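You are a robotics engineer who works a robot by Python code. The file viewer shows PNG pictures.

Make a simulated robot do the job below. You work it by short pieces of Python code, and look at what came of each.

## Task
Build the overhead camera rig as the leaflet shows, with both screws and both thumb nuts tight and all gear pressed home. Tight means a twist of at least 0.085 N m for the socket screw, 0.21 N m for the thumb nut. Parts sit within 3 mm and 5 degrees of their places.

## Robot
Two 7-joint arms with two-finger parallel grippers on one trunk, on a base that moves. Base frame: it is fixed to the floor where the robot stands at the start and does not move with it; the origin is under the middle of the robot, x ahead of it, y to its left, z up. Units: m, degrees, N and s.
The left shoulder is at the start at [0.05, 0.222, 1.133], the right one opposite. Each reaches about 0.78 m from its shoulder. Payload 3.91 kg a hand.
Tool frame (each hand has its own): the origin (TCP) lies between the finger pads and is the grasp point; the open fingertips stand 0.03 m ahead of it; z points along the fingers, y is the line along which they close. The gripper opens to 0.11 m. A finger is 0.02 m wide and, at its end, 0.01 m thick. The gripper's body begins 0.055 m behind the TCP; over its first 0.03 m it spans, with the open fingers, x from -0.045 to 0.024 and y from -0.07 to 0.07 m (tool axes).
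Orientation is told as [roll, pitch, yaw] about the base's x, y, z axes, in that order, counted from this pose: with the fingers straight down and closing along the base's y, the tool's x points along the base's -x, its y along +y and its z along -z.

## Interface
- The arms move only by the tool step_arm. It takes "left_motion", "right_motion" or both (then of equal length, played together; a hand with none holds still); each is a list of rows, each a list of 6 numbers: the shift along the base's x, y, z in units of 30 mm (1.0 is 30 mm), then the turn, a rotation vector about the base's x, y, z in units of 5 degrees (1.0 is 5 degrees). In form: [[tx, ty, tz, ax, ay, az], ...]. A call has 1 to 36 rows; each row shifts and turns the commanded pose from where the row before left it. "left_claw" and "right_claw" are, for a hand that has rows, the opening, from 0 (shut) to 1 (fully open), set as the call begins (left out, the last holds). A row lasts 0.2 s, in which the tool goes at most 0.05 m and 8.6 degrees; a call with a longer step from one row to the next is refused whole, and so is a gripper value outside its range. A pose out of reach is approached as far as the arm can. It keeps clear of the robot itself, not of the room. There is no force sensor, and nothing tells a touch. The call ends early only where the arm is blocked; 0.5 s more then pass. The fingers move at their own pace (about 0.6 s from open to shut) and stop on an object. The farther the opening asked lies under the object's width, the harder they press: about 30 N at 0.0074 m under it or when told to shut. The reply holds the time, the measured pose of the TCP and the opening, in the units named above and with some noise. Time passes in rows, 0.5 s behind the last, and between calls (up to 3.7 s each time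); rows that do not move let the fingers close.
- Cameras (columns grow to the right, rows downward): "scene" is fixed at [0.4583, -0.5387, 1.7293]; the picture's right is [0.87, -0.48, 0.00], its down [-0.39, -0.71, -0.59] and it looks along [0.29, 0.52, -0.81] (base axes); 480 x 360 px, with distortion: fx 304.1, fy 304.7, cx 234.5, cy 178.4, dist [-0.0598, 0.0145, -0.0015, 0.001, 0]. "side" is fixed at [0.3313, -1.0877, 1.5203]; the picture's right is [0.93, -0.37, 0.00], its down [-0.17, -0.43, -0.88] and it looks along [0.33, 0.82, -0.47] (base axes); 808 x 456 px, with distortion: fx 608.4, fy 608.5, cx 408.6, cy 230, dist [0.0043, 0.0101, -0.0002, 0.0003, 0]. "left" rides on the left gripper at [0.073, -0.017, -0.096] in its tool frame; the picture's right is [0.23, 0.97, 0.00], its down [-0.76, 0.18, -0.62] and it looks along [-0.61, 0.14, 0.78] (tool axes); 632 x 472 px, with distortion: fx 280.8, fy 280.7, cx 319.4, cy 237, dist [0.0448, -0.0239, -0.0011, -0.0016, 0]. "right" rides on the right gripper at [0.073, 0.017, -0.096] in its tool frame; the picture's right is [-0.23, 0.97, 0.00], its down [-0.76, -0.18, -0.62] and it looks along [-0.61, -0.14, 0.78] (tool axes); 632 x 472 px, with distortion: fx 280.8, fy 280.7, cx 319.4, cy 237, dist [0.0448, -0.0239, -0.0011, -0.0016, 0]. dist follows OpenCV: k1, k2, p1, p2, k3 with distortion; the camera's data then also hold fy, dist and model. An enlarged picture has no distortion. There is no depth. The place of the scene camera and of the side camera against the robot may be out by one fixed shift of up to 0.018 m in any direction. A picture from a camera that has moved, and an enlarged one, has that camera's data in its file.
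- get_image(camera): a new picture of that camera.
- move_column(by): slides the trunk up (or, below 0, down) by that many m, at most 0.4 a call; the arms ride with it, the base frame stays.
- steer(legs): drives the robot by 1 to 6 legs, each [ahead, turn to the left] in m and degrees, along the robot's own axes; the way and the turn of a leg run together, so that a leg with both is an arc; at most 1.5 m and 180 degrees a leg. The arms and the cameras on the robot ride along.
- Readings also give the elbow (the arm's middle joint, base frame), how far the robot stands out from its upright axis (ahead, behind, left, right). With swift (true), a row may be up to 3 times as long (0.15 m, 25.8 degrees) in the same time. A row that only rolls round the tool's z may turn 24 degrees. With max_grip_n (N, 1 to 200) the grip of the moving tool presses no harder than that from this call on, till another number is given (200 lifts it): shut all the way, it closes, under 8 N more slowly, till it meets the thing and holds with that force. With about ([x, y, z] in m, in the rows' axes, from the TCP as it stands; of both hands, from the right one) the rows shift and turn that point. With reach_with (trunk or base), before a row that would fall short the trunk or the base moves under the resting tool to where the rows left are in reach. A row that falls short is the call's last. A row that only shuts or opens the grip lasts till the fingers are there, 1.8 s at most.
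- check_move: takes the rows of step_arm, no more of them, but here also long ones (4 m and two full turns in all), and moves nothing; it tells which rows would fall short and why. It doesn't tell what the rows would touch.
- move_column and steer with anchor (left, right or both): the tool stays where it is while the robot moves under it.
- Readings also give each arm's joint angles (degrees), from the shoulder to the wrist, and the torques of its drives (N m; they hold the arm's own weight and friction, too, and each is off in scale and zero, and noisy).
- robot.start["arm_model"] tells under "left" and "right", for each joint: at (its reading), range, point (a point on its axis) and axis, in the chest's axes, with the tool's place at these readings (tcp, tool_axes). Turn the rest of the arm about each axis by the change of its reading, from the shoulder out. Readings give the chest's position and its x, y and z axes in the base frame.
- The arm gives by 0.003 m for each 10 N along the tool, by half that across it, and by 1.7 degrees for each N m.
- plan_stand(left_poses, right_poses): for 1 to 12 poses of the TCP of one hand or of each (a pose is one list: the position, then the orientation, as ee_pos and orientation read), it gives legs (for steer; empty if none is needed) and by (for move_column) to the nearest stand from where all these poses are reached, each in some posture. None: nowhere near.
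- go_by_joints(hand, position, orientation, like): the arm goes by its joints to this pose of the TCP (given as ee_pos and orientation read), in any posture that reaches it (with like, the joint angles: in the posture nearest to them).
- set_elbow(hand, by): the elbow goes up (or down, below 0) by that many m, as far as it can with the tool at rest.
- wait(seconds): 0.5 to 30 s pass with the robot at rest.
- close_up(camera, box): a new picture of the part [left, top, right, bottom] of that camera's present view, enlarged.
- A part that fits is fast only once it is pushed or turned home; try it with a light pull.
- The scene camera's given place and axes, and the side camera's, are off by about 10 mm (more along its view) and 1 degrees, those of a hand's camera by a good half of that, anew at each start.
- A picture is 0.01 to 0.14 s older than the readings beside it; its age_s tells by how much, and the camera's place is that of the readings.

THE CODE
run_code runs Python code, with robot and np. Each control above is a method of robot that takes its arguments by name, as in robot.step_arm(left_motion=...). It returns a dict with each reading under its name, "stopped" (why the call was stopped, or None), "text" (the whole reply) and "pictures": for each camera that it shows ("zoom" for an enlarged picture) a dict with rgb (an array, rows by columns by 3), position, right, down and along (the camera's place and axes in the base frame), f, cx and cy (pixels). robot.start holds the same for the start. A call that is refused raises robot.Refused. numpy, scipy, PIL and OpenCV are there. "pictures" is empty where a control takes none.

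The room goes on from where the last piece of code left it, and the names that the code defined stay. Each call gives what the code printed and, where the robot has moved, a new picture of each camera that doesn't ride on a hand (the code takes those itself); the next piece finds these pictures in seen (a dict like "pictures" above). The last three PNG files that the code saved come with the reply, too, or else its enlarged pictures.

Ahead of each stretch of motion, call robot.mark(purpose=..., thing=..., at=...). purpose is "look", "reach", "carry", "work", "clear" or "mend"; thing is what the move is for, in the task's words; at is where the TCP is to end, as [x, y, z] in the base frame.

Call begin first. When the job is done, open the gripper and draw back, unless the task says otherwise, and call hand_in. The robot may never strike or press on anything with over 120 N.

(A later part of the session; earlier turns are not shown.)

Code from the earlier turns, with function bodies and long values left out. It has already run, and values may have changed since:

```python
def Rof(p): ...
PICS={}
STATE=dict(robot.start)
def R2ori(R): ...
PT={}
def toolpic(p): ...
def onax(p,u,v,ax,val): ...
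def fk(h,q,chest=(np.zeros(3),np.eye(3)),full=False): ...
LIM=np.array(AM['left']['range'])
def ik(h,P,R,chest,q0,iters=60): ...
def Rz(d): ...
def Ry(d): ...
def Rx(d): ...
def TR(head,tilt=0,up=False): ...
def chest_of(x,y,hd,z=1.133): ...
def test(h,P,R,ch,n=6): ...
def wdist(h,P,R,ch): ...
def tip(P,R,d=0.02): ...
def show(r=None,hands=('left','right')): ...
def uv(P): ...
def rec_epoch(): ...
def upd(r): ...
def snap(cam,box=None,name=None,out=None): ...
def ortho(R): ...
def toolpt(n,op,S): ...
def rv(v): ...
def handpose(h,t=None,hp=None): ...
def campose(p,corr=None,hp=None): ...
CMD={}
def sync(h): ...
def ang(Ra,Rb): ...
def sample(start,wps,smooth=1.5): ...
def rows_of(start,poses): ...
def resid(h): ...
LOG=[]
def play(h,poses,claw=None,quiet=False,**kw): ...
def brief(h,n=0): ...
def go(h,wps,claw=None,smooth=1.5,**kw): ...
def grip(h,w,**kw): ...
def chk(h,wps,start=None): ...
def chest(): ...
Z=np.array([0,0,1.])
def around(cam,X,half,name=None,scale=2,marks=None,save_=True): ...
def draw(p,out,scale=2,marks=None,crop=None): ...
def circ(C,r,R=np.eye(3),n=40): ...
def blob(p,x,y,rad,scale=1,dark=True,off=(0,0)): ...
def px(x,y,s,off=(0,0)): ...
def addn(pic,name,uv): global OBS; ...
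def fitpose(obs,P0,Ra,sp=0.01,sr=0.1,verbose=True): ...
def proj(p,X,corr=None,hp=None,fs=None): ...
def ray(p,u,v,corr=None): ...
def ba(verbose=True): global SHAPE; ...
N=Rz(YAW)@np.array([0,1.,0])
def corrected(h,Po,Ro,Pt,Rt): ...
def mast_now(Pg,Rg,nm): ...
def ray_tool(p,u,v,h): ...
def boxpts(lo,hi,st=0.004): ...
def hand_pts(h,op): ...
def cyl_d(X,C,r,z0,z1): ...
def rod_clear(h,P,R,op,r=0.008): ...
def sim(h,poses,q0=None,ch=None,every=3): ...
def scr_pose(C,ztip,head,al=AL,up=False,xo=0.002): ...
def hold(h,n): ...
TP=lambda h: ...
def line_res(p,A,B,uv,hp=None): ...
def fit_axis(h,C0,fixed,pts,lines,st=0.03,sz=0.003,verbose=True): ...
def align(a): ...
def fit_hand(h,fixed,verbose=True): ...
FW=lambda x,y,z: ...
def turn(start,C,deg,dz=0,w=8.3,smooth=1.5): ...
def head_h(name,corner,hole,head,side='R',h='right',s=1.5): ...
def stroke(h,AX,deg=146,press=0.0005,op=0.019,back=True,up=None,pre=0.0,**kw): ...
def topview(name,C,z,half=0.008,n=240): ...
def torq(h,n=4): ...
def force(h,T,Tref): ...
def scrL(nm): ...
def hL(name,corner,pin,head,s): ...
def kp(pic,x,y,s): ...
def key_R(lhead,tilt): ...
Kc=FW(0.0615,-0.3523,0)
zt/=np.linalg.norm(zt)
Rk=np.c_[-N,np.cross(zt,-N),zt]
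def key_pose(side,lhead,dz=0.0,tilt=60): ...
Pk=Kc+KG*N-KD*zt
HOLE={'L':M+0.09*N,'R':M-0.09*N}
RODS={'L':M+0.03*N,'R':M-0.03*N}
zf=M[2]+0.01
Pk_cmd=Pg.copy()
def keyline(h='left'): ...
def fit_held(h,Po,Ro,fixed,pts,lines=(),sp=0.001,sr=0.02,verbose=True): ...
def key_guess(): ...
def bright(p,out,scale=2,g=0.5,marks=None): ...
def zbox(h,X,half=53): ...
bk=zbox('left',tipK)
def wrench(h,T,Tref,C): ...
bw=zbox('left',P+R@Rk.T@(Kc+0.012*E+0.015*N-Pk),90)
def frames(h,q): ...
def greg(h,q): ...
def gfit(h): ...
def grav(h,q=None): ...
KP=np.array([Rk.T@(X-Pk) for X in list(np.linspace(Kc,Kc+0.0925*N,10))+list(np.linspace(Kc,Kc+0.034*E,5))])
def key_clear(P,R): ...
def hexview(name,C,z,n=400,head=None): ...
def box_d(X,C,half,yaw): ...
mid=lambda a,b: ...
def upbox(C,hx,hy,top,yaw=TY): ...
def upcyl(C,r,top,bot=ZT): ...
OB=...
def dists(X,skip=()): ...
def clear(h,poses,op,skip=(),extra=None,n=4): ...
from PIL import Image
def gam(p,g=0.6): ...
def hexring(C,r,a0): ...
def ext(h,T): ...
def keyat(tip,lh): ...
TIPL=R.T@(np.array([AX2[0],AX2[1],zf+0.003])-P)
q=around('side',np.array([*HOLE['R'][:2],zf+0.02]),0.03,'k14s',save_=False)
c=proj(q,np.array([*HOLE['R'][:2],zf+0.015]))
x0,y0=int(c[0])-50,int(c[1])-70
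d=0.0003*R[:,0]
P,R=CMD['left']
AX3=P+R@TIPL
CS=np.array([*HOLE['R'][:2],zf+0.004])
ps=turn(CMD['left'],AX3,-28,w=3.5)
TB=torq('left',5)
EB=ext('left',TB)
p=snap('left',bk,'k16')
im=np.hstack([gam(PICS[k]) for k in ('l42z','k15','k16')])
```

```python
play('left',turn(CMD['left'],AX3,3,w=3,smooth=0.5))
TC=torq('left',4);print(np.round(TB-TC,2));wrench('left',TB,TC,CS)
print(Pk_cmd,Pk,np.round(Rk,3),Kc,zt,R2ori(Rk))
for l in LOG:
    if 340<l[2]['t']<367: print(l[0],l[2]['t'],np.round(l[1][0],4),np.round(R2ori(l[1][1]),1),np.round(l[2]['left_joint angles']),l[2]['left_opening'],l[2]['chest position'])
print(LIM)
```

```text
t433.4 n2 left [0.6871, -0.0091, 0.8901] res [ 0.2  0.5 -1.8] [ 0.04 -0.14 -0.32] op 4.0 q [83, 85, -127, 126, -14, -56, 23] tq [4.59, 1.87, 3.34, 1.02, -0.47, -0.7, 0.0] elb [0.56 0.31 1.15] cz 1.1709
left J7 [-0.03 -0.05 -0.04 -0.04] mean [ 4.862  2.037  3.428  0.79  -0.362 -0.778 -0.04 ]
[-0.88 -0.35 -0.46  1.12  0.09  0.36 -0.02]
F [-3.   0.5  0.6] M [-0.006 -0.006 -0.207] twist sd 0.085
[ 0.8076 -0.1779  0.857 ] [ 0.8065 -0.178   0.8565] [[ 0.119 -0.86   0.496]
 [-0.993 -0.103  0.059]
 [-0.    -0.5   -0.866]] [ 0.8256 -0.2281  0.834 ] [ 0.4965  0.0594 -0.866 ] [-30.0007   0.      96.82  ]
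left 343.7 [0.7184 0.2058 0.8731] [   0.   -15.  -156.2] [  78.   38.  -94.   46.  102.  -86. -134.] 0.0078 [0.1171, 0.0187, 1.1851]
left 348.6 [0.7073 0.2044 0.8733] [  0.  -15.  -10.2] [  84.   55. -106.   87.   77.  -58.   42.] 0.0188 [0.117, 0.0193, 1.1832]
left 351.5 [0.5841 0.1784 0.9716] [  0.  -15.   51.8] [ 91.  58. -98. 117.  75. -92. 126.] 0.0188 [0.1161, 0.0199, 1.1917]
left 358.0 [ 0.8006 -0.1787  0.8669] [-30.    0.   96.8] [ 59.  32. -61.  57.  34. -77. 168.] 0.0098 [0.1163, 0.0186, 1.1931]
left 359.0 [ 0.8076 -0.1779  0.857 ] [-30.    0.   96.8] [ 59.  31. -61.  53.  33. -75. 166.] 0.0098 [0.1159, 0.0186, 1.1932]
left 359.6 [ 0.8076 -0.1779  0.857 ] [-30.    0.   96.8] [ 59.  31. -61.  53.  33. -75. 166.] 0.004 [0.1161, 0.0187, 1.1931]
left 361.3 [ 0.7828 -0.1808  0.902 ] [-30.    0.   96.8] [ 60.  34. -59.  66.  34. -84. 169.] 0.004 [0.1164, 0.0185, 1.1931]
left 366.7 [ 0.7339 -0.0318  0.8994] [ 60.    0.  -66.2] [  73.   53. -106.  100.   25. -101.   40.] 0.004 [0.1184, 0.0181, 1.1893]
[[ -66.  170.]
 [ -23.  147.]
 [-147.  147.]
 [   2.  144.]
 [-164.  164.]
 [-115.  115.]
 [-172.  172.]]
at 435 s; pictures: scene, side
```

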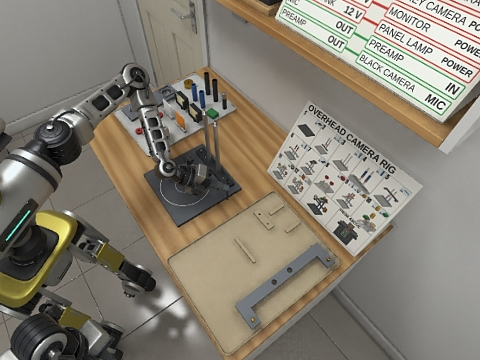

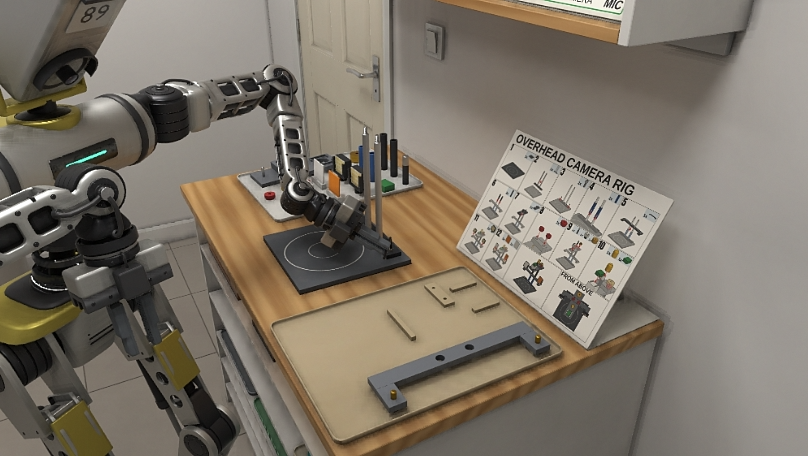

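```python
P,R=CMD['left']
def rollpath(Ra,Rb,s,roll_hint=0):
    "tool z turns by the shortest way, the roll takes the rest (near roll_hint degrees)"
    za,zb=Ra[:,2],Rb[:,2];ax=np.cross(za,zb);a=np.arctan2(np.linalg.norm(ax),za@zb);ax=ax/max(np.linalg.norm(ax),1e-12)
    D=(rv(ax*a)@Ra).T@Rb;r=np.degrees(np.arctan2(D[1,0],D[0,0]));r+=360*round((roll_hint-r)/360)
    s1,s2=(s,s) if np.isscalar(s) else s
    return rv(ax*a*s1)@Ra@Rz(r*s2)
rp=lambda s:rollpath(R,Rk,s,150)
wps=[(P+0.009*Z,R,6),(P+np.array([0.0,-0.02,0.035]),rp(0.1),25,8.2),(np.array([0.72,-0.11,0.935]),rp(0.5),35,8.2),(Pk_cmd+np.array([-0.012,0.004,0.04]),rp(0.95),35,8.2),(Pk_cmd+0.014*Z,Rk,15,5),(Pk_cmd+0.003*Z,Rk,6),(Pk_cmd+0.0003*Z,Rk,2)]
ps=sample(CMD['left'],wps);clear('left',ps,0.005);print(min(key_clear(*p) for p in ps),len(ps));sim('left',ps)
print([round(((KP@p[1].T+p[0])[:,2].min())*1000) for p in ps])
r=robot.check_move(left_motion=rows_of(CMD['left'],ps));print(r['text'][:600])
```

```text
clear: table 1.1@26, foot 32.5@0, plate 35.8@0, rodR 37.0@5
0.0492593781246162 27
0 [  84.   85. -127.  126.  -13.  -56.   22.] err 0.0 elb [0.56 0.31 1.15] wr [0.54 0.07 0.99]
3 [  90.   85. -124.  129.    1.  -59.   -1.] err 0.0 elb [0.56 0.3  1.16] wr [0.55 0.05 1.03]
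6 [  96.   77. -123.  125.   17.  -61.  -30.] err 0.0 elb [0.58 0.27 1.17] wr [0.57 0.01 1.05]
9 [ 101.   68. -125.  118.   31.  -63.  -56.] err 0.0 elb [0.6  0.23 1.18] wr [ 0.58 -0.04  1.06]
12 [ 105.   58. -128.  108.   42.  -63.  -81.] err 0.0 elb [0.61 0.18 1.2 ] wr [ 0.61 -0.08  1.07]
15 [ 106.   49. -132.   95.   56.  -57. -111.] err 0.0 elb [0.61 0.14 1.21] wr [ 0.64 -0.11  1.07]
18 [ 103.   40. -134.   80.   71.  -55. -143.] err 0.0 elb [0.6  0.09 1.21] wr [ 0.68 -0.15  1.07]
21 [ 105.   23. -144.   63.   97.  -43. -169.] err 5.8 elb [0.58 0.01 1.23] wr [ 0.68 -0.22  1.08]
22 [ 105.   21. -144.   64.   97.  -42. -169.] err 12.8 elb [ 0.57 -0.    1.23] wr [ 0.67 -0.23  1.08]
23 [ 104.   21. -144.   63.   97.  -41. -169.] err 14.2 elb [ 0.57 -0.    1.22] wr [ 0.67 -0.23  1.08]
24 [ 103.   21. -144.   62.   97.  -41. -169.] err 14.0 elb [ 0.57 -0.    1.22] wr [ 0.67 -0.23  1.07]
25 [ 103.   21. -144.   62.   97.  -41. -169.] err 13.9 elb [ 0.57 -0.    1.22] wr [ 0.67 -0.23  1.07]
26 [ 103.   21. -144.   62.   97.  -41. -169.] err 13.8 elb [ 0.57 -0.    1.22] wr [ 0.67 -0.23  1.07]
[847, 853, 867, 885, 897, 897, 894, 891, 890, 888, 888, 888, 885, 882, 879, 876, 874, 873, 872, 871, 869, 860, 849, 842, 838, 835, 835]
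left hand would fall short: row 23 (row 23: joint 7 at its end (1 is at the shoulder); short by 0.008 m and 2.0 degrees; another posture of the arm reaches the last pose; with reach_with the robot looks for a place from which the rows are in reach)
at 435 s; pictures: scene, side
```

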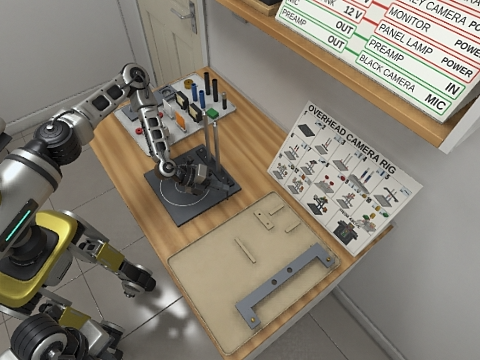

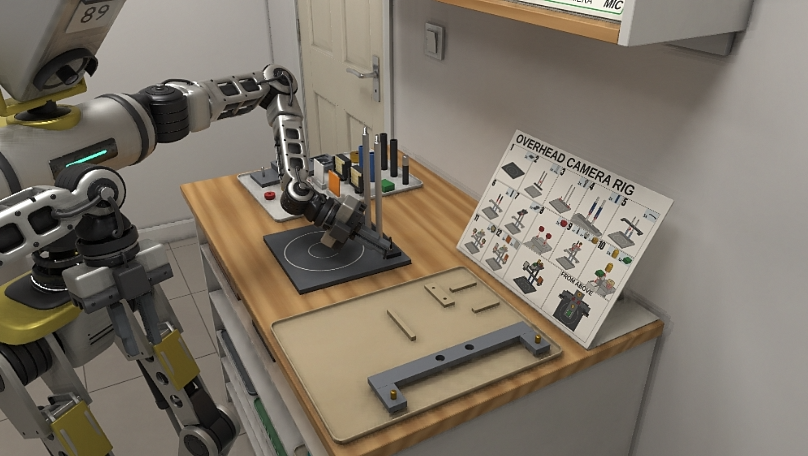

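```python
rp=lambda s:rollpath(R,Rk,s,-200)
wps=[(P+0.009*Z,R,6),(P+np.array([0.0,-0.02,0.035]),rp(0.1),25,8.2),(np.array([0.715,-0.09,0.94]),rp(0.4),35,8.2),(np.array([0.76,-0.15,0.93]),rp(0.7),35,8.2),(Pk_cmd+np.array([-0.012,0.004,0.04]),rp(0.95),35,8.2),(Pk_cmd+0.014*Z,Rk,15,5),(Pk_cmd+0.003*Z,Rk,6),(Pk_cmd+0.0003*Z,Rk,2)]
ps=sample(CMD['left'],wps);clear('left',ps,0.005);print(min(key_clear(*p) for p in ps),len(ps));sim('left',ps)
print([round(((KP@p[1].T+p[0])[:,2].min())*1000) for p in ps])
r=robot.check_move(left_motion=rows_of(CMD['left'],ps));print(r['text'][:600])
```

```text
clear: table 1.1@32, foot 32.6@0, plate 35.9@0, rodL 57.2@0
0.0492593781246162 33
0 [  84.   85. -127.  126.  -13.  -56.   22.] err 0.0 elb [0.56 0.31 1.15] wr [0.54 0.07 0.99]
3 [  87.   85. -123.  129.   -2.  -59.   27.] err 0.0 elb [0.56 0.31 1.16] wr [0.54 0.05 1.02]
6 [  89.   79. -119.  127.   10.  -64.   46.] err 0.0 elb [0.57 0.28 1.16] wr [0.55 0.02 1.04]
9 [  89.   73. -114.  122.   21.  -68.   65.] err 0.0 elb [0.59 0.25 1.16] wr [ 0.57 -0.02  1.06]
12 [  88.   68. -108.  116.   31.  -69.   84.] err 0.0 elb [0.6  0.23 1.16] wr [ 0.59 -0.05  1.07]
15 [  85.   62. -103.  107.   37.  -72.  103.] err 0.0 elb [0.61 0.19 1.15] wr [ 0.61 -0.08  1.07]
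18 [ 83.  56. -98.  97.  43. -73. 121.] err 0.0 elb [0.61 0.16 1.15] wr [ 0.63 -0.12  1.08]
21 [ 80.  50. -93.  87.  47. -74. 139.] err 0.0 elb [0.61 0.13 1.13] wr [ 0.66 -0.15  1.07]
24 [ 77.  44. -89.  76.  49. -76. 157.] err 0.0 elb [0.61 0.11 1.12] wr [ 0.68 -0.17  1.06]
27 [ 71.  38. -80.  63.  47. -76. 169.] err 0.0 elb [0.6  0.08 1.09] wr [ 0.71 -0.18  1.05]
30 [ 64.  34. -69.  56.  39. -76. 169.] err 0.0 elb [0.58 0.07 1.07] wr [ 0.71 -0.19  1.02]
32 [ 64.  34. -69.  56.  39. -76. 169.] err 0.0 elb [0.58 0.06 1.06] wr [ 0.71 -0.19  1.02]
[847, 852, 857, 861, 864, 863, 862, 861, 861, 862, 864, 867, 869, 870, 871, 872, 875, 877, 880, 882, 883, 881, 879, 877, 875, 873, 869, 859, 850, 843, 838, 836, 835]
every row is in reach
at 435 s; pictures: scene, side
```

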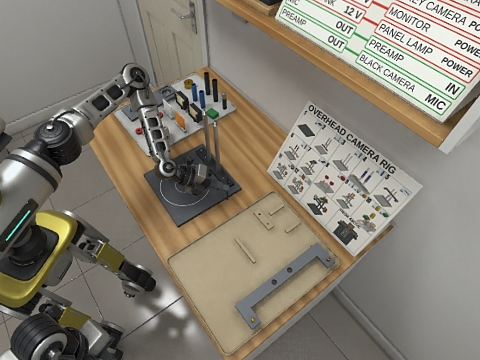

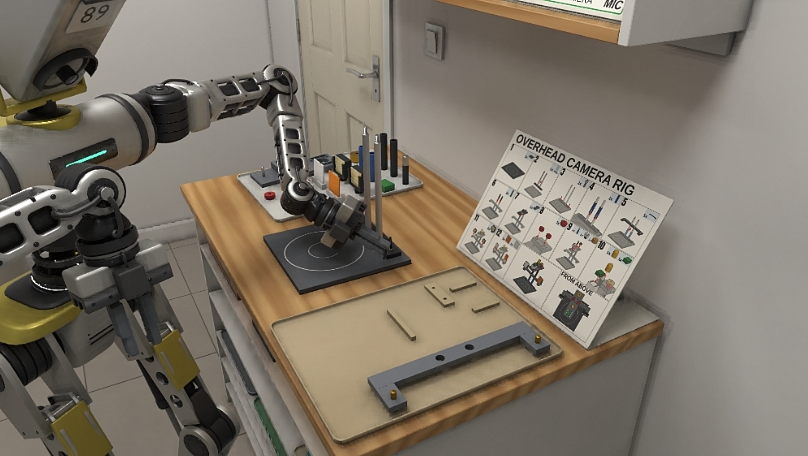

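```python
robot.mark(purpose='carry',thing='hex key (back to its rest)',at=list(ps[-1][0]))
play('left',ps)
q=around('side',Kc+0.04*N,0.06,'k17s',save_=False);bright(q,'b.png',1.2,0.7)
p=snap('left',bw,'k17');bright(p,'a.png',1.5,0.7)
```

```text
t442.2 n33 left [0.8075, -0.1773, 0.8586] res [-0.1  0.6  1.3] [-0.    0.   -0.32] op 4.0 q [69, 35, -80, 57, 47, -72, 172] tq [11.68, 0.61, 3.38, 0.48, -0.15, 0.43, 0.04] elb [0.59 0.07 1.09] cz 1.174
at 442 s; pictures: scene, side, b.png, a.png
```

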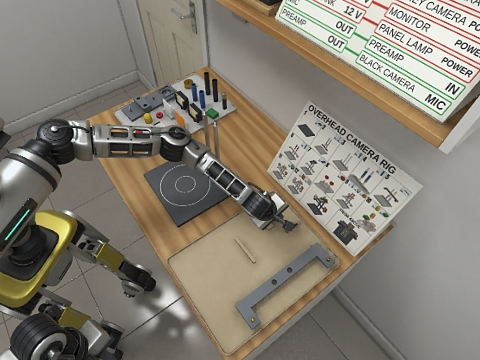

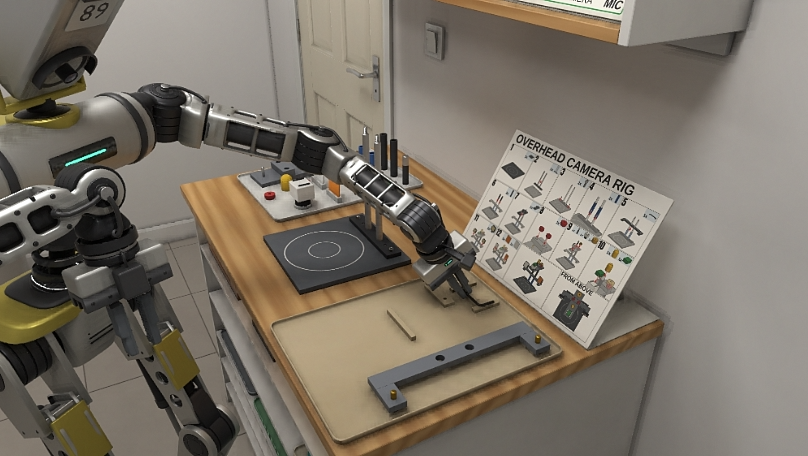

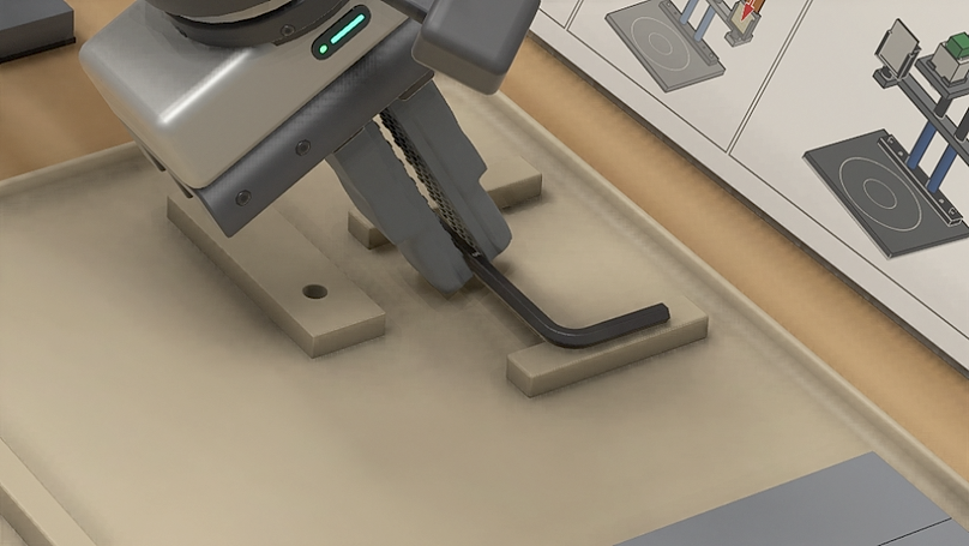

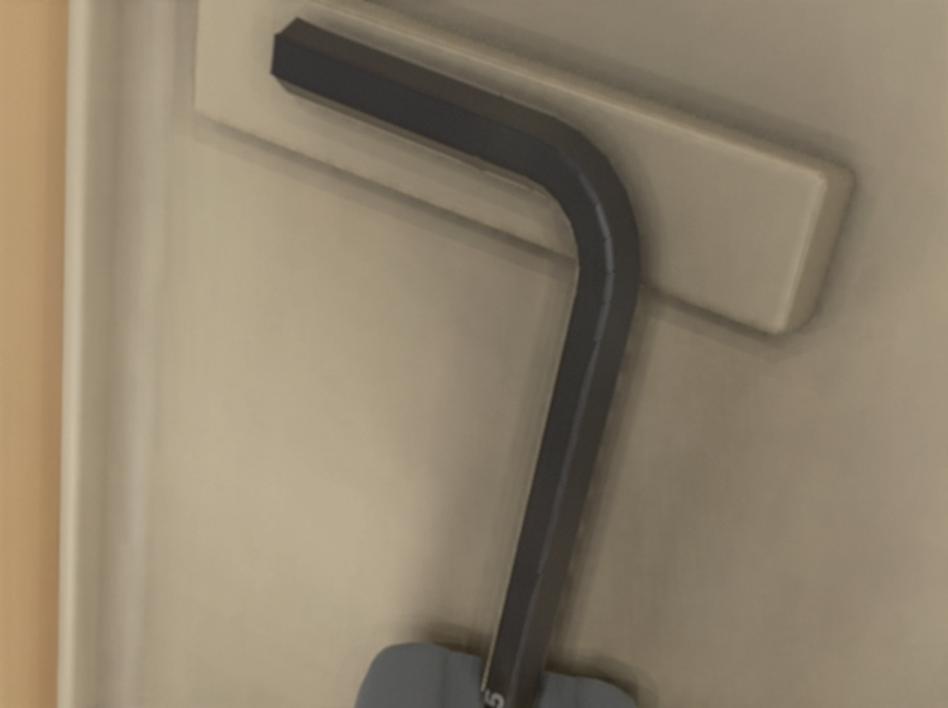

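```python
print({k:np.round(v,4).tolist() for k,v in PT.items() if k[:3] in('blu','blk','mic','rod','bar','tip')})
print({k:(o[0],np.round(o[1],3).tolist(),np.round(o[2],3).tolist(),np.round(o[3:],3).tolist()) for k,o in OB.items()})
print(RODS, STATE.keys())
q=around('side',np.array([0.86,0.47,0.88]),0.09,'s1',save_=False);bright(q,'b.png',1.2,0.7)
print([k for k in PICS if PICS[k]['cam']=='left'])
```

```text
{'bar_NL': [0.5549, -0.3529, 0.8444], 'bar_h1': [0.6857, -0.3513, 0.8442], 'bar_p1': [0.5789, -0.4106, 0.8577], 'blkA': [0.8898, 0.5171, 0.9339], 'blkB': [0.9003, 0.4581, 0.9338], 'bluA': [0.8209, 0.5055, 0.9087], 'bluB': [0.8313, 0.446, 0.9087], 'mic': [0.9123, 0.3963, 0.9066], 'tipL': [0.7308, -0.1826, 0.8416], 'tipR': [0.7378, -0.2425, 0.8421]}
{'orange': ('b', [0.701, 0.375, 0.858], [0.003, 0.032, 0.035], [9.8]), 'white': ('b', [0.683, 0.473, 0.858], [0.003, 0.032, 0.035], [9.8]), 'lampA': ('b', [0.755, 0.485, 0.857], [0.018, 0.036, 0.034], [9.8]), 'lampB': ('b', [0.772, 0.388, 0.857], [0.018, 0.036, 0.034], [9.8]), 'camera': ('b', [0.607, 0.355, 0.856], [0.025, 0.029, 0.032], [9.8]), 'foam': ('c', [0.591, 0.478, 0.864], 0.016, [0.824, 0.865]), 'nutA': ('c', [0.534, 0.434, 0.838], 0.015, [0.824, 0.838]), 'nutB': ('c', [0.642, 0.481, 0.839], 0.015, [0.824, 0.838]), 'bluA': ('c', [0.821, 0.505, 0.909], 0.011, [0.824, 0.909]), 'bluB': ('c', [0.831, 0.446, 0.909], 0.011, [0.824, 0.909]), 'blkA': ('c', [0.89, 0.517, 0.934], 0.011, [0.824, 0.934]), 'blkB': ('c', [0.9, 0.458, 0.934], 0.011, [0.824, 0.934]), 'mic': ('c', [0.912, 0.396, 0.907], 0.009, [0.824, 0.907]), 'bat': ('b', [0.844, 0.379, 0.834], [0.017, 0.022, 0.01], [17]), 'wt': ('c', [0.834, 0.611, 0.848], 0.022, [0.824, 0.848]), 'head': ('b', [0.637, 0.579, 0.845], [0.125, 0.046, 0.021], [12]), 'rodL': ('c',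 [0.719, 0.144, 0.831], 0.008, [0.824, 1.094]), 'rodR': ('c', [0.726, 0.084, 0.831], 0.008, [0.824, 1.094]), 'foot': ('b', [0.723, 0.114, 0.832], [0.018, 0.105, 0.009], [6.82]), 'plate': ('b', [0.631, 0.103, 0.827], [0.13, 0.13, 0.004], [6.82]), 'table': ('b', [0.7, 0.1, 0.5], [0.33, 0.6, 0.324], [7.8])}
{'L': array([0.7192, 0.144 , 0.8314]), 'R': array([0.7263, 0.0844, 0.8314])} dict_keys(['stopped', 'text', 't', 'left_ee_pos', 'left_orientation', 'left_opening', 'left_joint angles', 'left_joint torques', 'left_elbow', 'right_ee_pos', 'right_orientation', 'right_opening', 'right_joint angles', 'right_joint torques', 'right_elbow', 'trunk travel left (down, up)', 'robot x, y, heading', 'stands out', 'chest position', 'chest axes', 'pictures', 'arm_model', 'stopped in leg 2', "right joints allow a turn about the tool's z of", 'cut short', "left joints allow a turn about the tool's z of"])
['l_t1', 'l_plate', 'l_full', 'l_rh', 'l1', 'l_fl', 'l2', 'l31', 'l31b', 'l32', 'l33', 'l34', 'l34z', 'l35z', 'l36z', 'l36', 'l37', 'l38', 'l39', 'l40', 'l40z', 'l41z', 'l42z', 'l43', 'l44', 'l45', 'l45z', 'l46z', 'k1', 'k2', 'k5', 'k7', 'k8', 'k9', 'k10', 'k11', 'k12', 'k13', 'k14', 'k15', 'k16', 'k17']
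at 442 s; pictures: b.png
```

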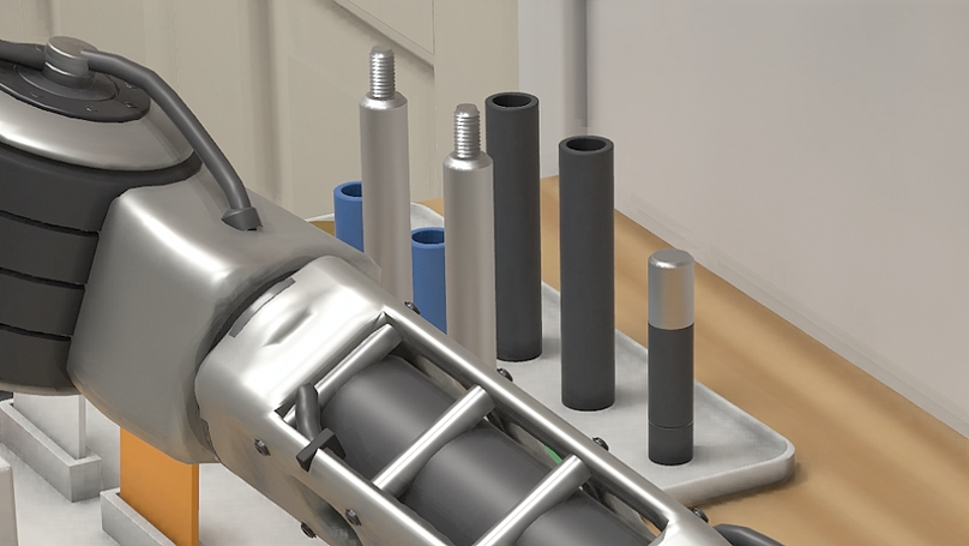

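```python
SG=0.021;SD=0.010
def slv_pose(top,head,tilt=45):
    R=TR(head,tilt);return np.array(top)-SD*Z-SG*R[:,2],R
print(np.round(TR(30,45),2))
def hv(a): return Rz(a)@np.array([1.,0,0])
P,R=CMD['left']
for hp_,hr in((35,7),(45,20),(25,-10)):
    Pg,Rg=slv_pose(PT['bluB'],hp_);print('--- pick heading',hp_);clear('left',[(Pg,Rg)],0.04,skip=('bluB',),n=5)
    rp=lambda s:rollpath(R,Rg,s,90)
    wps=[(P-0.025*zt,R,15),(np.array([0.74,-0.11,1.0]),rp(0.2),45),(np.array([0.72,0.02,1.15]),rp(0.45),45),(np.array([0.73,0.22,1.15]),rp(0.7),45),(Pg-0.07*Rg[:,2]+0.02*Z,Rg,45),(Pg,Rg,15)]
    ps=sample(CMD['left'],wps);clear('left',ps[2:],0.04,skip=('bluB',),n=5);q=sim('left',ps,every=4)
    Ph,Rh=slv_pose(RODS['R']+(0.263+0.085+0.008)*Z,hr);Pd,_=slv_pose(RODS['R']+0.095*Z,hr)
    ps2=sample(ps[-1],[(Pg+0.1*Z,Rg,30),(Ph+0.02*Z+0.08*N,Rh,45),(Ph,Rh,25),(Pd,Rh,30)]);clear('left',ps2,0.022,skip=('bluB',),n=5);sim('left',ps2,q,every=5)
```

```text
[[-0.61 -0.5   0.61]
 [-0.35  0.87  0.35]
 [-0.71  0.   -0.71]]
--- pick heading 35
clear: bluA 15.4@0, lampA 20.1@0, orange 20.5@0, lampB 30.4@0, blkB 38.8@0
clear: bluA 15.4@24, rodL 17.8@10, lampA 20.1@24, orange 20.5@24, rodR 20.6@8
0 [ 63.  34. -68.  57.  38. -76. 169.] err 0.0 elb [0.58 0.07 1.07] wr [ 0.71 -0.19  1.03]
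4 [ 67.  48. -64.  89.  42. -99. 165.] err 0.0 elb [0.6  0.13 1.1 ] wr [ 0.66 -0.15  1.13]
8 [  96.   68.  -80.  108.   62. -112.  150.] err 0.0 elb [0.6  0.22 1.19] wr [ 0.62 -0.05  1.26]
12 [  63.   95.  -38.  118.   63. -112.  118.] err 0.0 elb [0.53 0.34 1.19] wr [0.62 0.09 1.3 ]
16 [ 62. 123. -66. 116.  62. -75.  96.] err 0.0 elb [0.41 0.4  1.25] wr [0.64 0.23 1.23]
20 [ 61. 121. -91.  98.  50. -47.  87.] err 0.0 elb [0.42 0.4  1.24] wr [0.67 0.33 1.11]
24 [ 62. 113. -99.  85.  48. -38.  90.] err 0.0 elb [0.46 0.39 1.22] wr [0.7  0.35 1.06]
26 [  62.  110. -102.   80.   49.  -36.   90.] err 0.0 elb [0.47 0.38 1.21] wr [0.71 0.36 1.05]
clear: rodR 3.0@18, bluA 23.7@0, rodL 25.1@18, lampA 30.0@0, orange 30.9@0
0 [  62.  111. -100.   81.   50.  -37.   88.] err 0.0 elb [0.47 0.39 1.21] wr [0.71 0.36 1.06]
5 [ 60. 125. -75. 101.  61. -54.  71.] err 0.0 elb [0.41 0.41 1.26] wr [0.67 0.31 1.19]
10 [ 57. 125. -41. 123.  76. -79.  68.] err 0.0 elb [0.41 0.4  1.27] wr [0.59 0.18 1.32]
15 [ 25. 107.  -4. 125.  70. -94.  81.] err 0.0 elb [0.51 0.34 1.26] wr [0.58 0.07 1.31]
20 [ 26. 102. -35. 132.  47. -80.  99.] err 0.0 elb [0.52 0.34 1.23] wr [0.58 0.07 1.16]
24 [ 17.  93. -44. 127.  29. -76. 108.] err 0.0 elb [0.54 0.33 1.18] wr [0.58 0.07 1.07]
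--- pick heading 45
clear: bluA 16.8@0, lampA 17.4@0, lampB 27.1@0, orange 29.7@0, blkB 33.6@0
clear: bluA 16.8@24, rodL 17.0@10, lampA 17.4@24, rodR 22.5@8, lampB 27.1@24
0 [ 63.  34. -68.  57.  38. -76. 169.] err 0.0 elb [0.58 0.07 1.07] wr [ 0.71 -0.19  1.03]
4 [  67.   47.  -64.   87.   42. -100.  166.] err 0.0 elb [0.6  0.13 1.1 ] wr [ 0.66 -0.15  1.13]
8 [ 101.   67.  -87.  106.   64. -112.  155.] err 0.0 elb [0.6  0.22 1.2 ] wr [ 0.63 -0.06  1.26]
12 [ 167.   84. -144.  111.   64. -112.  125.] err 29.8 elb [0.54 0.32 1.21] wr [0.64 0.06 1.31]
13 [ 167.   94. -141.  109.   53. -112.  109.] err 51.1 elb [0.54 0.33 1.16] wr [0.67 0.1  1.29]
16 [ 90. 114. -79. 113.  53. -95.  95.] err 0.0 elb [0.45 0.4  1.18] wr [0.66 0.21 1.23]
20 [ 85. 117. -99.  95.  45. -66.  86.] err 0.0 elb [0.43 0.41 1.18] wr [0.69 0.31 1.11]
24 [  85.  111. -109.   83.   45.  -55.   89.] err 0.0 elb [0.46 0.39 1.18] wr [0.72 0.33 1.06]
26 [  85.  108. -113.   78.   46.  -51.   90.] err 0.0 elb [0.47 0.39 1.17] wr [0.73 0.34 1.05]
clear: rodR 3.0@18, bluA 23.5@0, rodL 27.5@18, lampA 28.8@0, lampB 34.6@0
0 [  85.  109. -110.   79.   46.  -52.   88.] err 0.0 elb [0.47 0.39 1.17] wr [0.73 0.34 1.06]
5 [ 86. 118. -84. 100.  50. -76.  73.] err 0.0 elb [0.43 0.41 1.18] wr [0.69 0.29 1.19]
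10 [  89.  104.  -58.  122.   59. -110.   72.] err 0.0 elb [0.49 0.38 1.19] wr [0.6  0.15 1.32]
15 [   3.  110.   15.  121.   71. -101.   95.] err 0.0 elb [0.52 0.31 1.28] wr [0.59 0.03 1.31]
20 [-12. 100.   4. 128.  50. -92. 110.] err 0.0 elb [0.55 0.31 1.22] wr [0.59 0.03 1.16]
24 [-43. 107.  12. 124.  40. -79. 128.] err 0.0 elb [0.57 0.27 1.23] wr [0.59 0.03 1.07]
--- pick heading 25
clear: bluA 16.3@0, orange 19.1@0, lampA 23.3@0, lampB 33.4@0, blkB 43.0@0
clear: bluA 16.3@24, rodR 18.8@8, orange 19.1@24, rodL 19.4@10, lampA 23.3@24
0 [ 63.  34. -68.  57.  38. -76. 169.] err 0.0 elb [0.58 0.07 1.07] wr [ 0.71 -0.19  1.03]
4 [ 67.  49. -64.  90.  43. -99. 164.] err 0.0 elb [0.6  0.14 1.1 ] wr [ 0.65 -0.14  1.13]
8 [  89.   69.  -71.  110.   59. -112.  146.] err 0.0 elb [0.59 0.23 1.18] wr [ 0.62 -0.04  1.26]
12 [ 120.   96.  -91.  120.   60. -112.  109.] err 0.0 elb [0.52 0.35 1.17] wr [0.61 0.11 1.3 ]
16 [117. 122. -93. 117.  49. -92.  70.] err 0.0 elb [0.42 0.41 1.11] wr [0.63 0.25 1.23]
20 [ 114.  131. -106.   98.   44.  -61.   47.] err 0.0 elb [0.37 0.42 1.09] wr [0.65 0.36 1.11]
24 [ 119.  126. -116.   85.   43.  -51.   47.] err 0.0 elb [0.4  0.41 1.09] wr [0.69 0.38 1.06]
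26 [ 120.  125. -120.   80.   43.  -48.   47.] err 0.0 elb [0.41 0.4  1.09] wr [0.7  0.38 1.05]
clear: rodR 3.0@18, rodL 11.7@20, bluA 25.3@0, orange 29.5@0, lampA 32.3@0
0 [ 120.  125. -118.   81.   44.  -49.   46.] err 0.0 elb [0.41 0.4  1.09] wr [0.7  0.38 1.06]
5 [112. 126. -93. 101.  53. -71.  38.] err 0.0 elb [0.4  0.41 1.11] wr [0.66 0.34 1.19]
10 [113. 114. -73. 122.  69. -96.  39.] err 0.0 elb [0.45 0.4  1.14] wr [0.58 0.22 1.32]
15 [109.  98. -76. 126.  67. -96.  56.] err 0.0 elb [0.51 0.36 1.17] wr [0.58 0.11 1.31]
20 [ 96. 107. -98. 133.  45. -71.  71.] err 0.0 elb [0.48 0.38 1.17] wr [0.58 0.11 1.16]
24 [  88.  102. -114.  129.   25.  -60.   88.] err 0.0 elb [0.5  0.37 1.17] wr [0.58 0.11 1.07]
at 442 s; pictures: none, as the robot has not moved
```

```python
def cm(h,ps):
    "reach check of a long list of poses (thinned to 36 rows)"
    k=int(np.ceil(len(ps)/36));qs=ps[k-1::k] if k>1 else ps
    if qs[-1] is not ps[-1]: qs=qs[:35]+[ps[-1]]
    r=robot.check_move(**{h+'_motion':rows_of(CMD[h],qs)});print('check (x%d):'%k,r['text'][:500])
P,R=CMD['left']
Pg,Rg=slv_pose(PT['bluB'],38)
rp=lambda s:rollpath(R,Rg,s,90)
wps=[(P-0.03*zt,R,15),(np.array([0.71,-0.11,0.96]),rp((0,0.2)),45),(np.array([0.645,0.02,0.99]),rp((0.1,0.45)),45),(np.array([0.635,0.18,0.99]),rp((0.4,0.75)),45),(np.array([0.71,0.34,0.98]),rp((0.9,1)),45),(Pg-0.05*Rg[:,2],Rg,35)]
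ps=sample(CMD['left'],wps);clear('left',ps[2:],0.04,n=5);q=sim('left',ps,every=3);cm('left',ps)
for hr in (20,10):
    Ph,Rh=slv_pose(RODS['R']+(0.263+0.085+0.008)*Z,hr);Pd,_=slv_pose(RODS['R']+0.095*Z,hr)
    ps2=sample(ps[-1],[(Pg,Rg,25),(Pg+0.1*Z,Rg,45),(Ph+0.02*Z+0.08*N,Rh,45),(Ph,Rh,45),(Pd,Rh,45)]);cm('left',ps+ps2)
```

```text
clear: table 24.6@0, lampA 30.1@18, bluB 30.6@18, rodL 31.5@9, lampB 32.8@18
0 [ 63.  34. -68.  56.  38. -76. 169.] err 0.0 elb [0.58 0.07 1.07] wr [ 0.71 -0.19  1.03]
3 [ 60.  43. -61.  81.  38. -91. 169.] err 0.0 elb [0.59 0.11 1.07] wr [ 0.67 -0.16  1.08]
6 [  58.   62.  -58.  113.   47. -103.  166.] err 0.0 elb [0.59 0.21 1.1 ] wr [ 0.59 -0.08  1.13]
9 [ 52.  89. -57. 136.  56. -97. 157.] err 0.0 elb [0.55 0.32 1.17] wr [0.55 0.03 1.15]
11 [ 40. 112. -56. 141.  57. -78. 146.] err 3.3 elb [0.48 0.37 1.26] wr [0.54 0.11 1.15]
12 [ 34. 123. -60. 141.  54. -66. 141.] err 2.5 elb [0.45 0.37 1.3 ] wr [0.54 0.14 1.14]
15 [ 30. 130. -73. 126.  46. -49. 125.] err 0.0 elb [0.43 0.36 1.33] wr [0.59 0.24 1.13]
18 [ 26. 122. -78. 104.  46. -38. 115.] err 0.0 elb [0.46 0.36 1.3 ] wr [0.66 0.31 1.1 ]
20 [ 24. 117. -78.  93.  49. -33. 111.] err 0.0 elb [0.48 0.35 1.29] wr [0.69 0.33 1.08]
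check (x1): every row is in reach
check (x2): every row is in reach
check (x2): every row is in reach
at 442 s; pictures: scene, side
```

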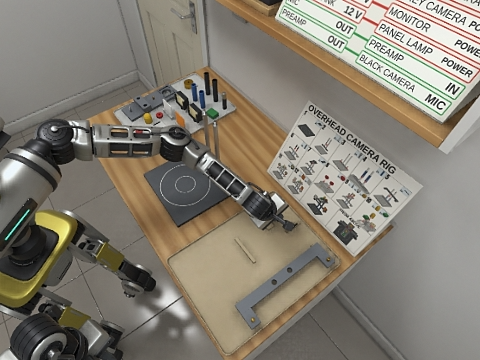

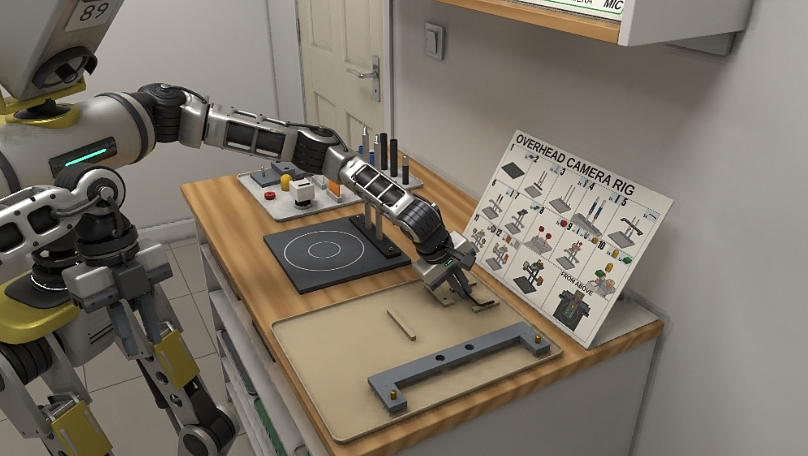

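```python
P,R=CMD['left']
robot.mark(purpose='clear',thing='hex key',at=list(P-0.025*zt))
play('left',[(P,R),(P-0.003*zt,R),(P-0.012*zt,R),(P-0.025*zt,R)],claw=0.0095)
wps=[(np.array([0.71,-0.11,0.955]),rp((0,0.2)),45),(np.array([0.648,0.02,0.975]),rp((0.0,0.45)),45),(np.array([0.638,0.18,0.975]),rp((0.3,0.75)),45),(np.array([0.71,0.34,0.98]),rp((0.9,1)),45),(Pg-0.05*Rg[:,2],Rg,35)]
ps=sample(CMD['left'],wps);assert clear('left',ps,0.04,n=5,skip=('table',))>0.02
robot.mark(purpose='reach',thing='first blue sleeve',at=list(Pg))
play('left',ps,claw=0.04)
p=snap('left',None,'b1');bright(p,'a.png',2,0.7,marks=[circ(PT[k],0.0108) for k in('bluA','bluB','blkA','blkB')])
q=around('side',Kc+0.04*N,0.06,'k18s',save_=False);bright(q,'b.png',1.0,0.7)
```

```text
t443.7 n4 left [0.794, -0.1786, 0.8783] res [-1.2  0.7 -0.7] [ 0.01 -0.1  -0.32] op 10.6 q [67, 37, -74, 63, 43, -78, 173] tq [14.85, 1.14, 4.38, 1.17, -0.4, 0.11, -0.03] elb [0.59 0.08 1.08] cz 1.1728
clear: rodL 28.9@9, lampA 30.1@18, bluB 30.6@18, lampB 32.8@18, rodR 34.0@8
t448.0 n19 left [0.7922, 0.4158, 0.9474] res [ 0.5  0.7 -1.5] [ 0.12 -0.04 -0.03] op 40.1 q [42, 116, -87, 93, 48, -39, 103] tq [0.14, 9.57, 4.15, -2.19, -0.34, -0.23, -0.04] elb [0.46 0.37 1.26] cz 1.1799
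at 448 s; pictures: scene, side, a.png, b.png
```

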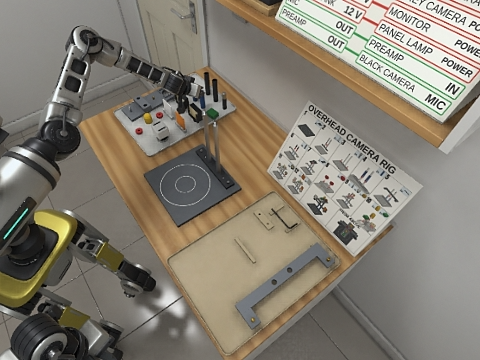

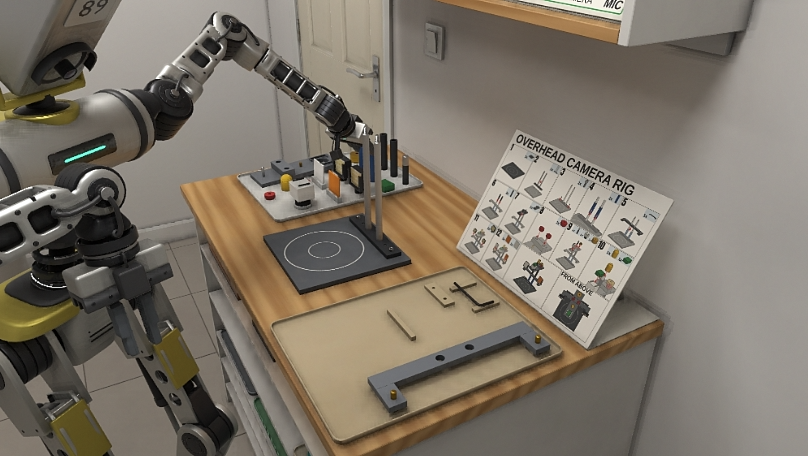

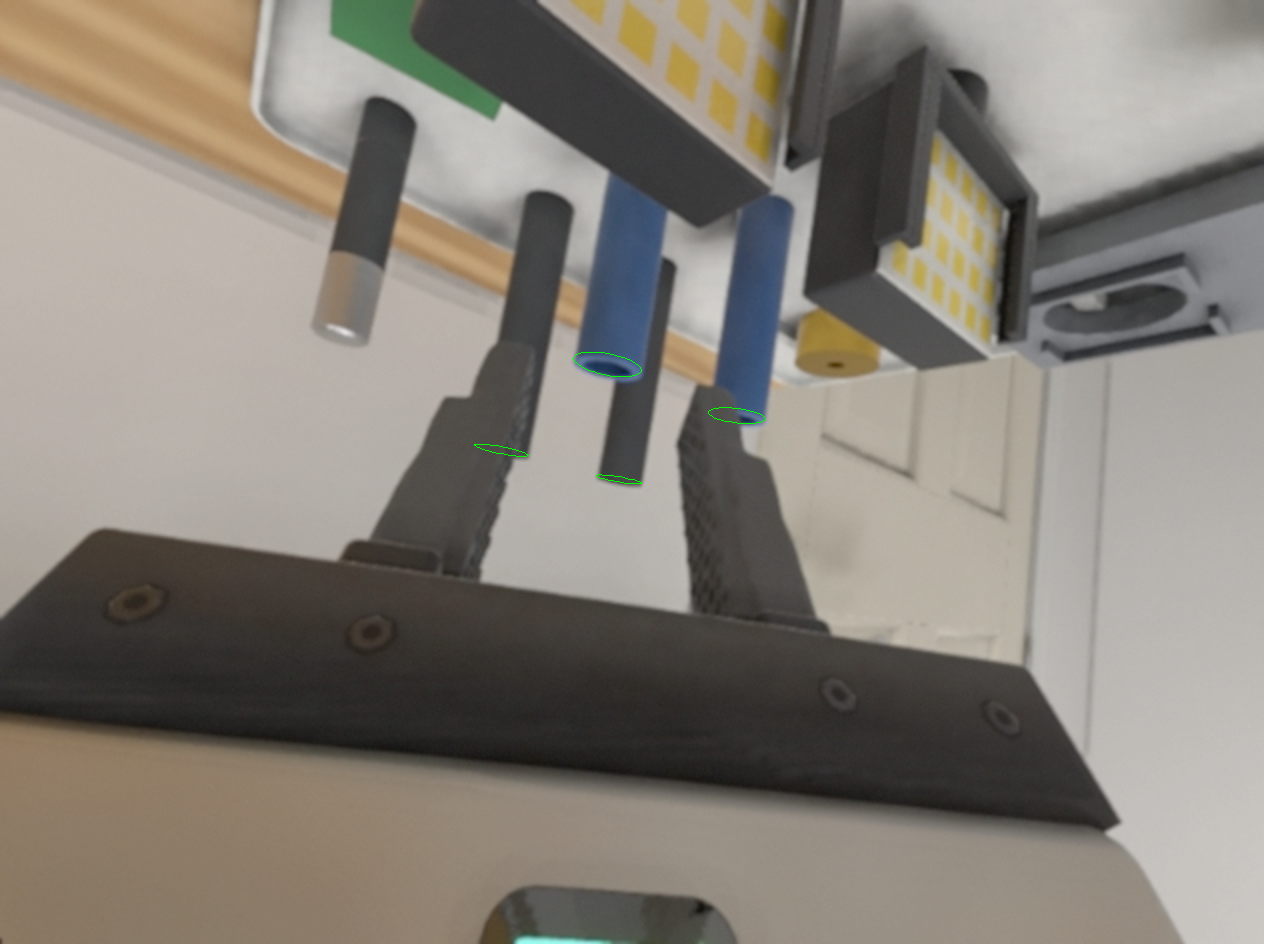

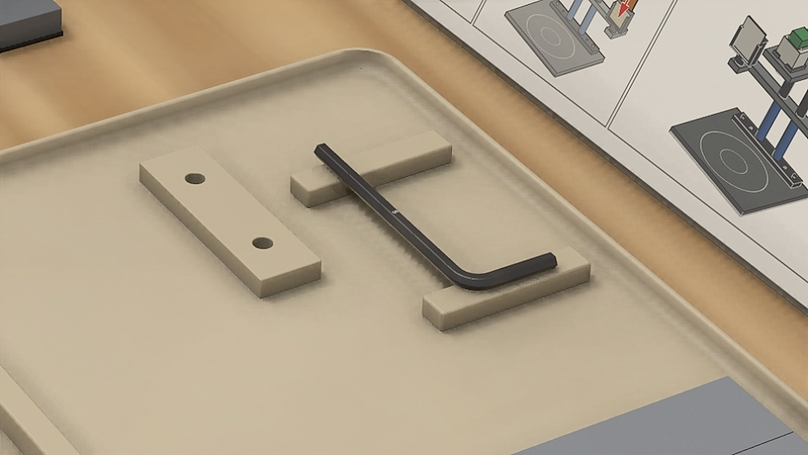

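```python
p=snap('left',[255,140,361,220],'b1z');bright(p,'a.png',1.5,0.6,marks=[circ(PT['bluB'],0.011),circ(PT['bluB'],0.008)])
p=snap('left',[370,0,632,196],'b1l');bright(p,'b.png',2,0.6)
p=snap('left',[180,0,440,195],'b1m');bright(p,'c.png',2,0.6)
```

```text
at 448 s; pictures: a.png, b.png, c.png
```

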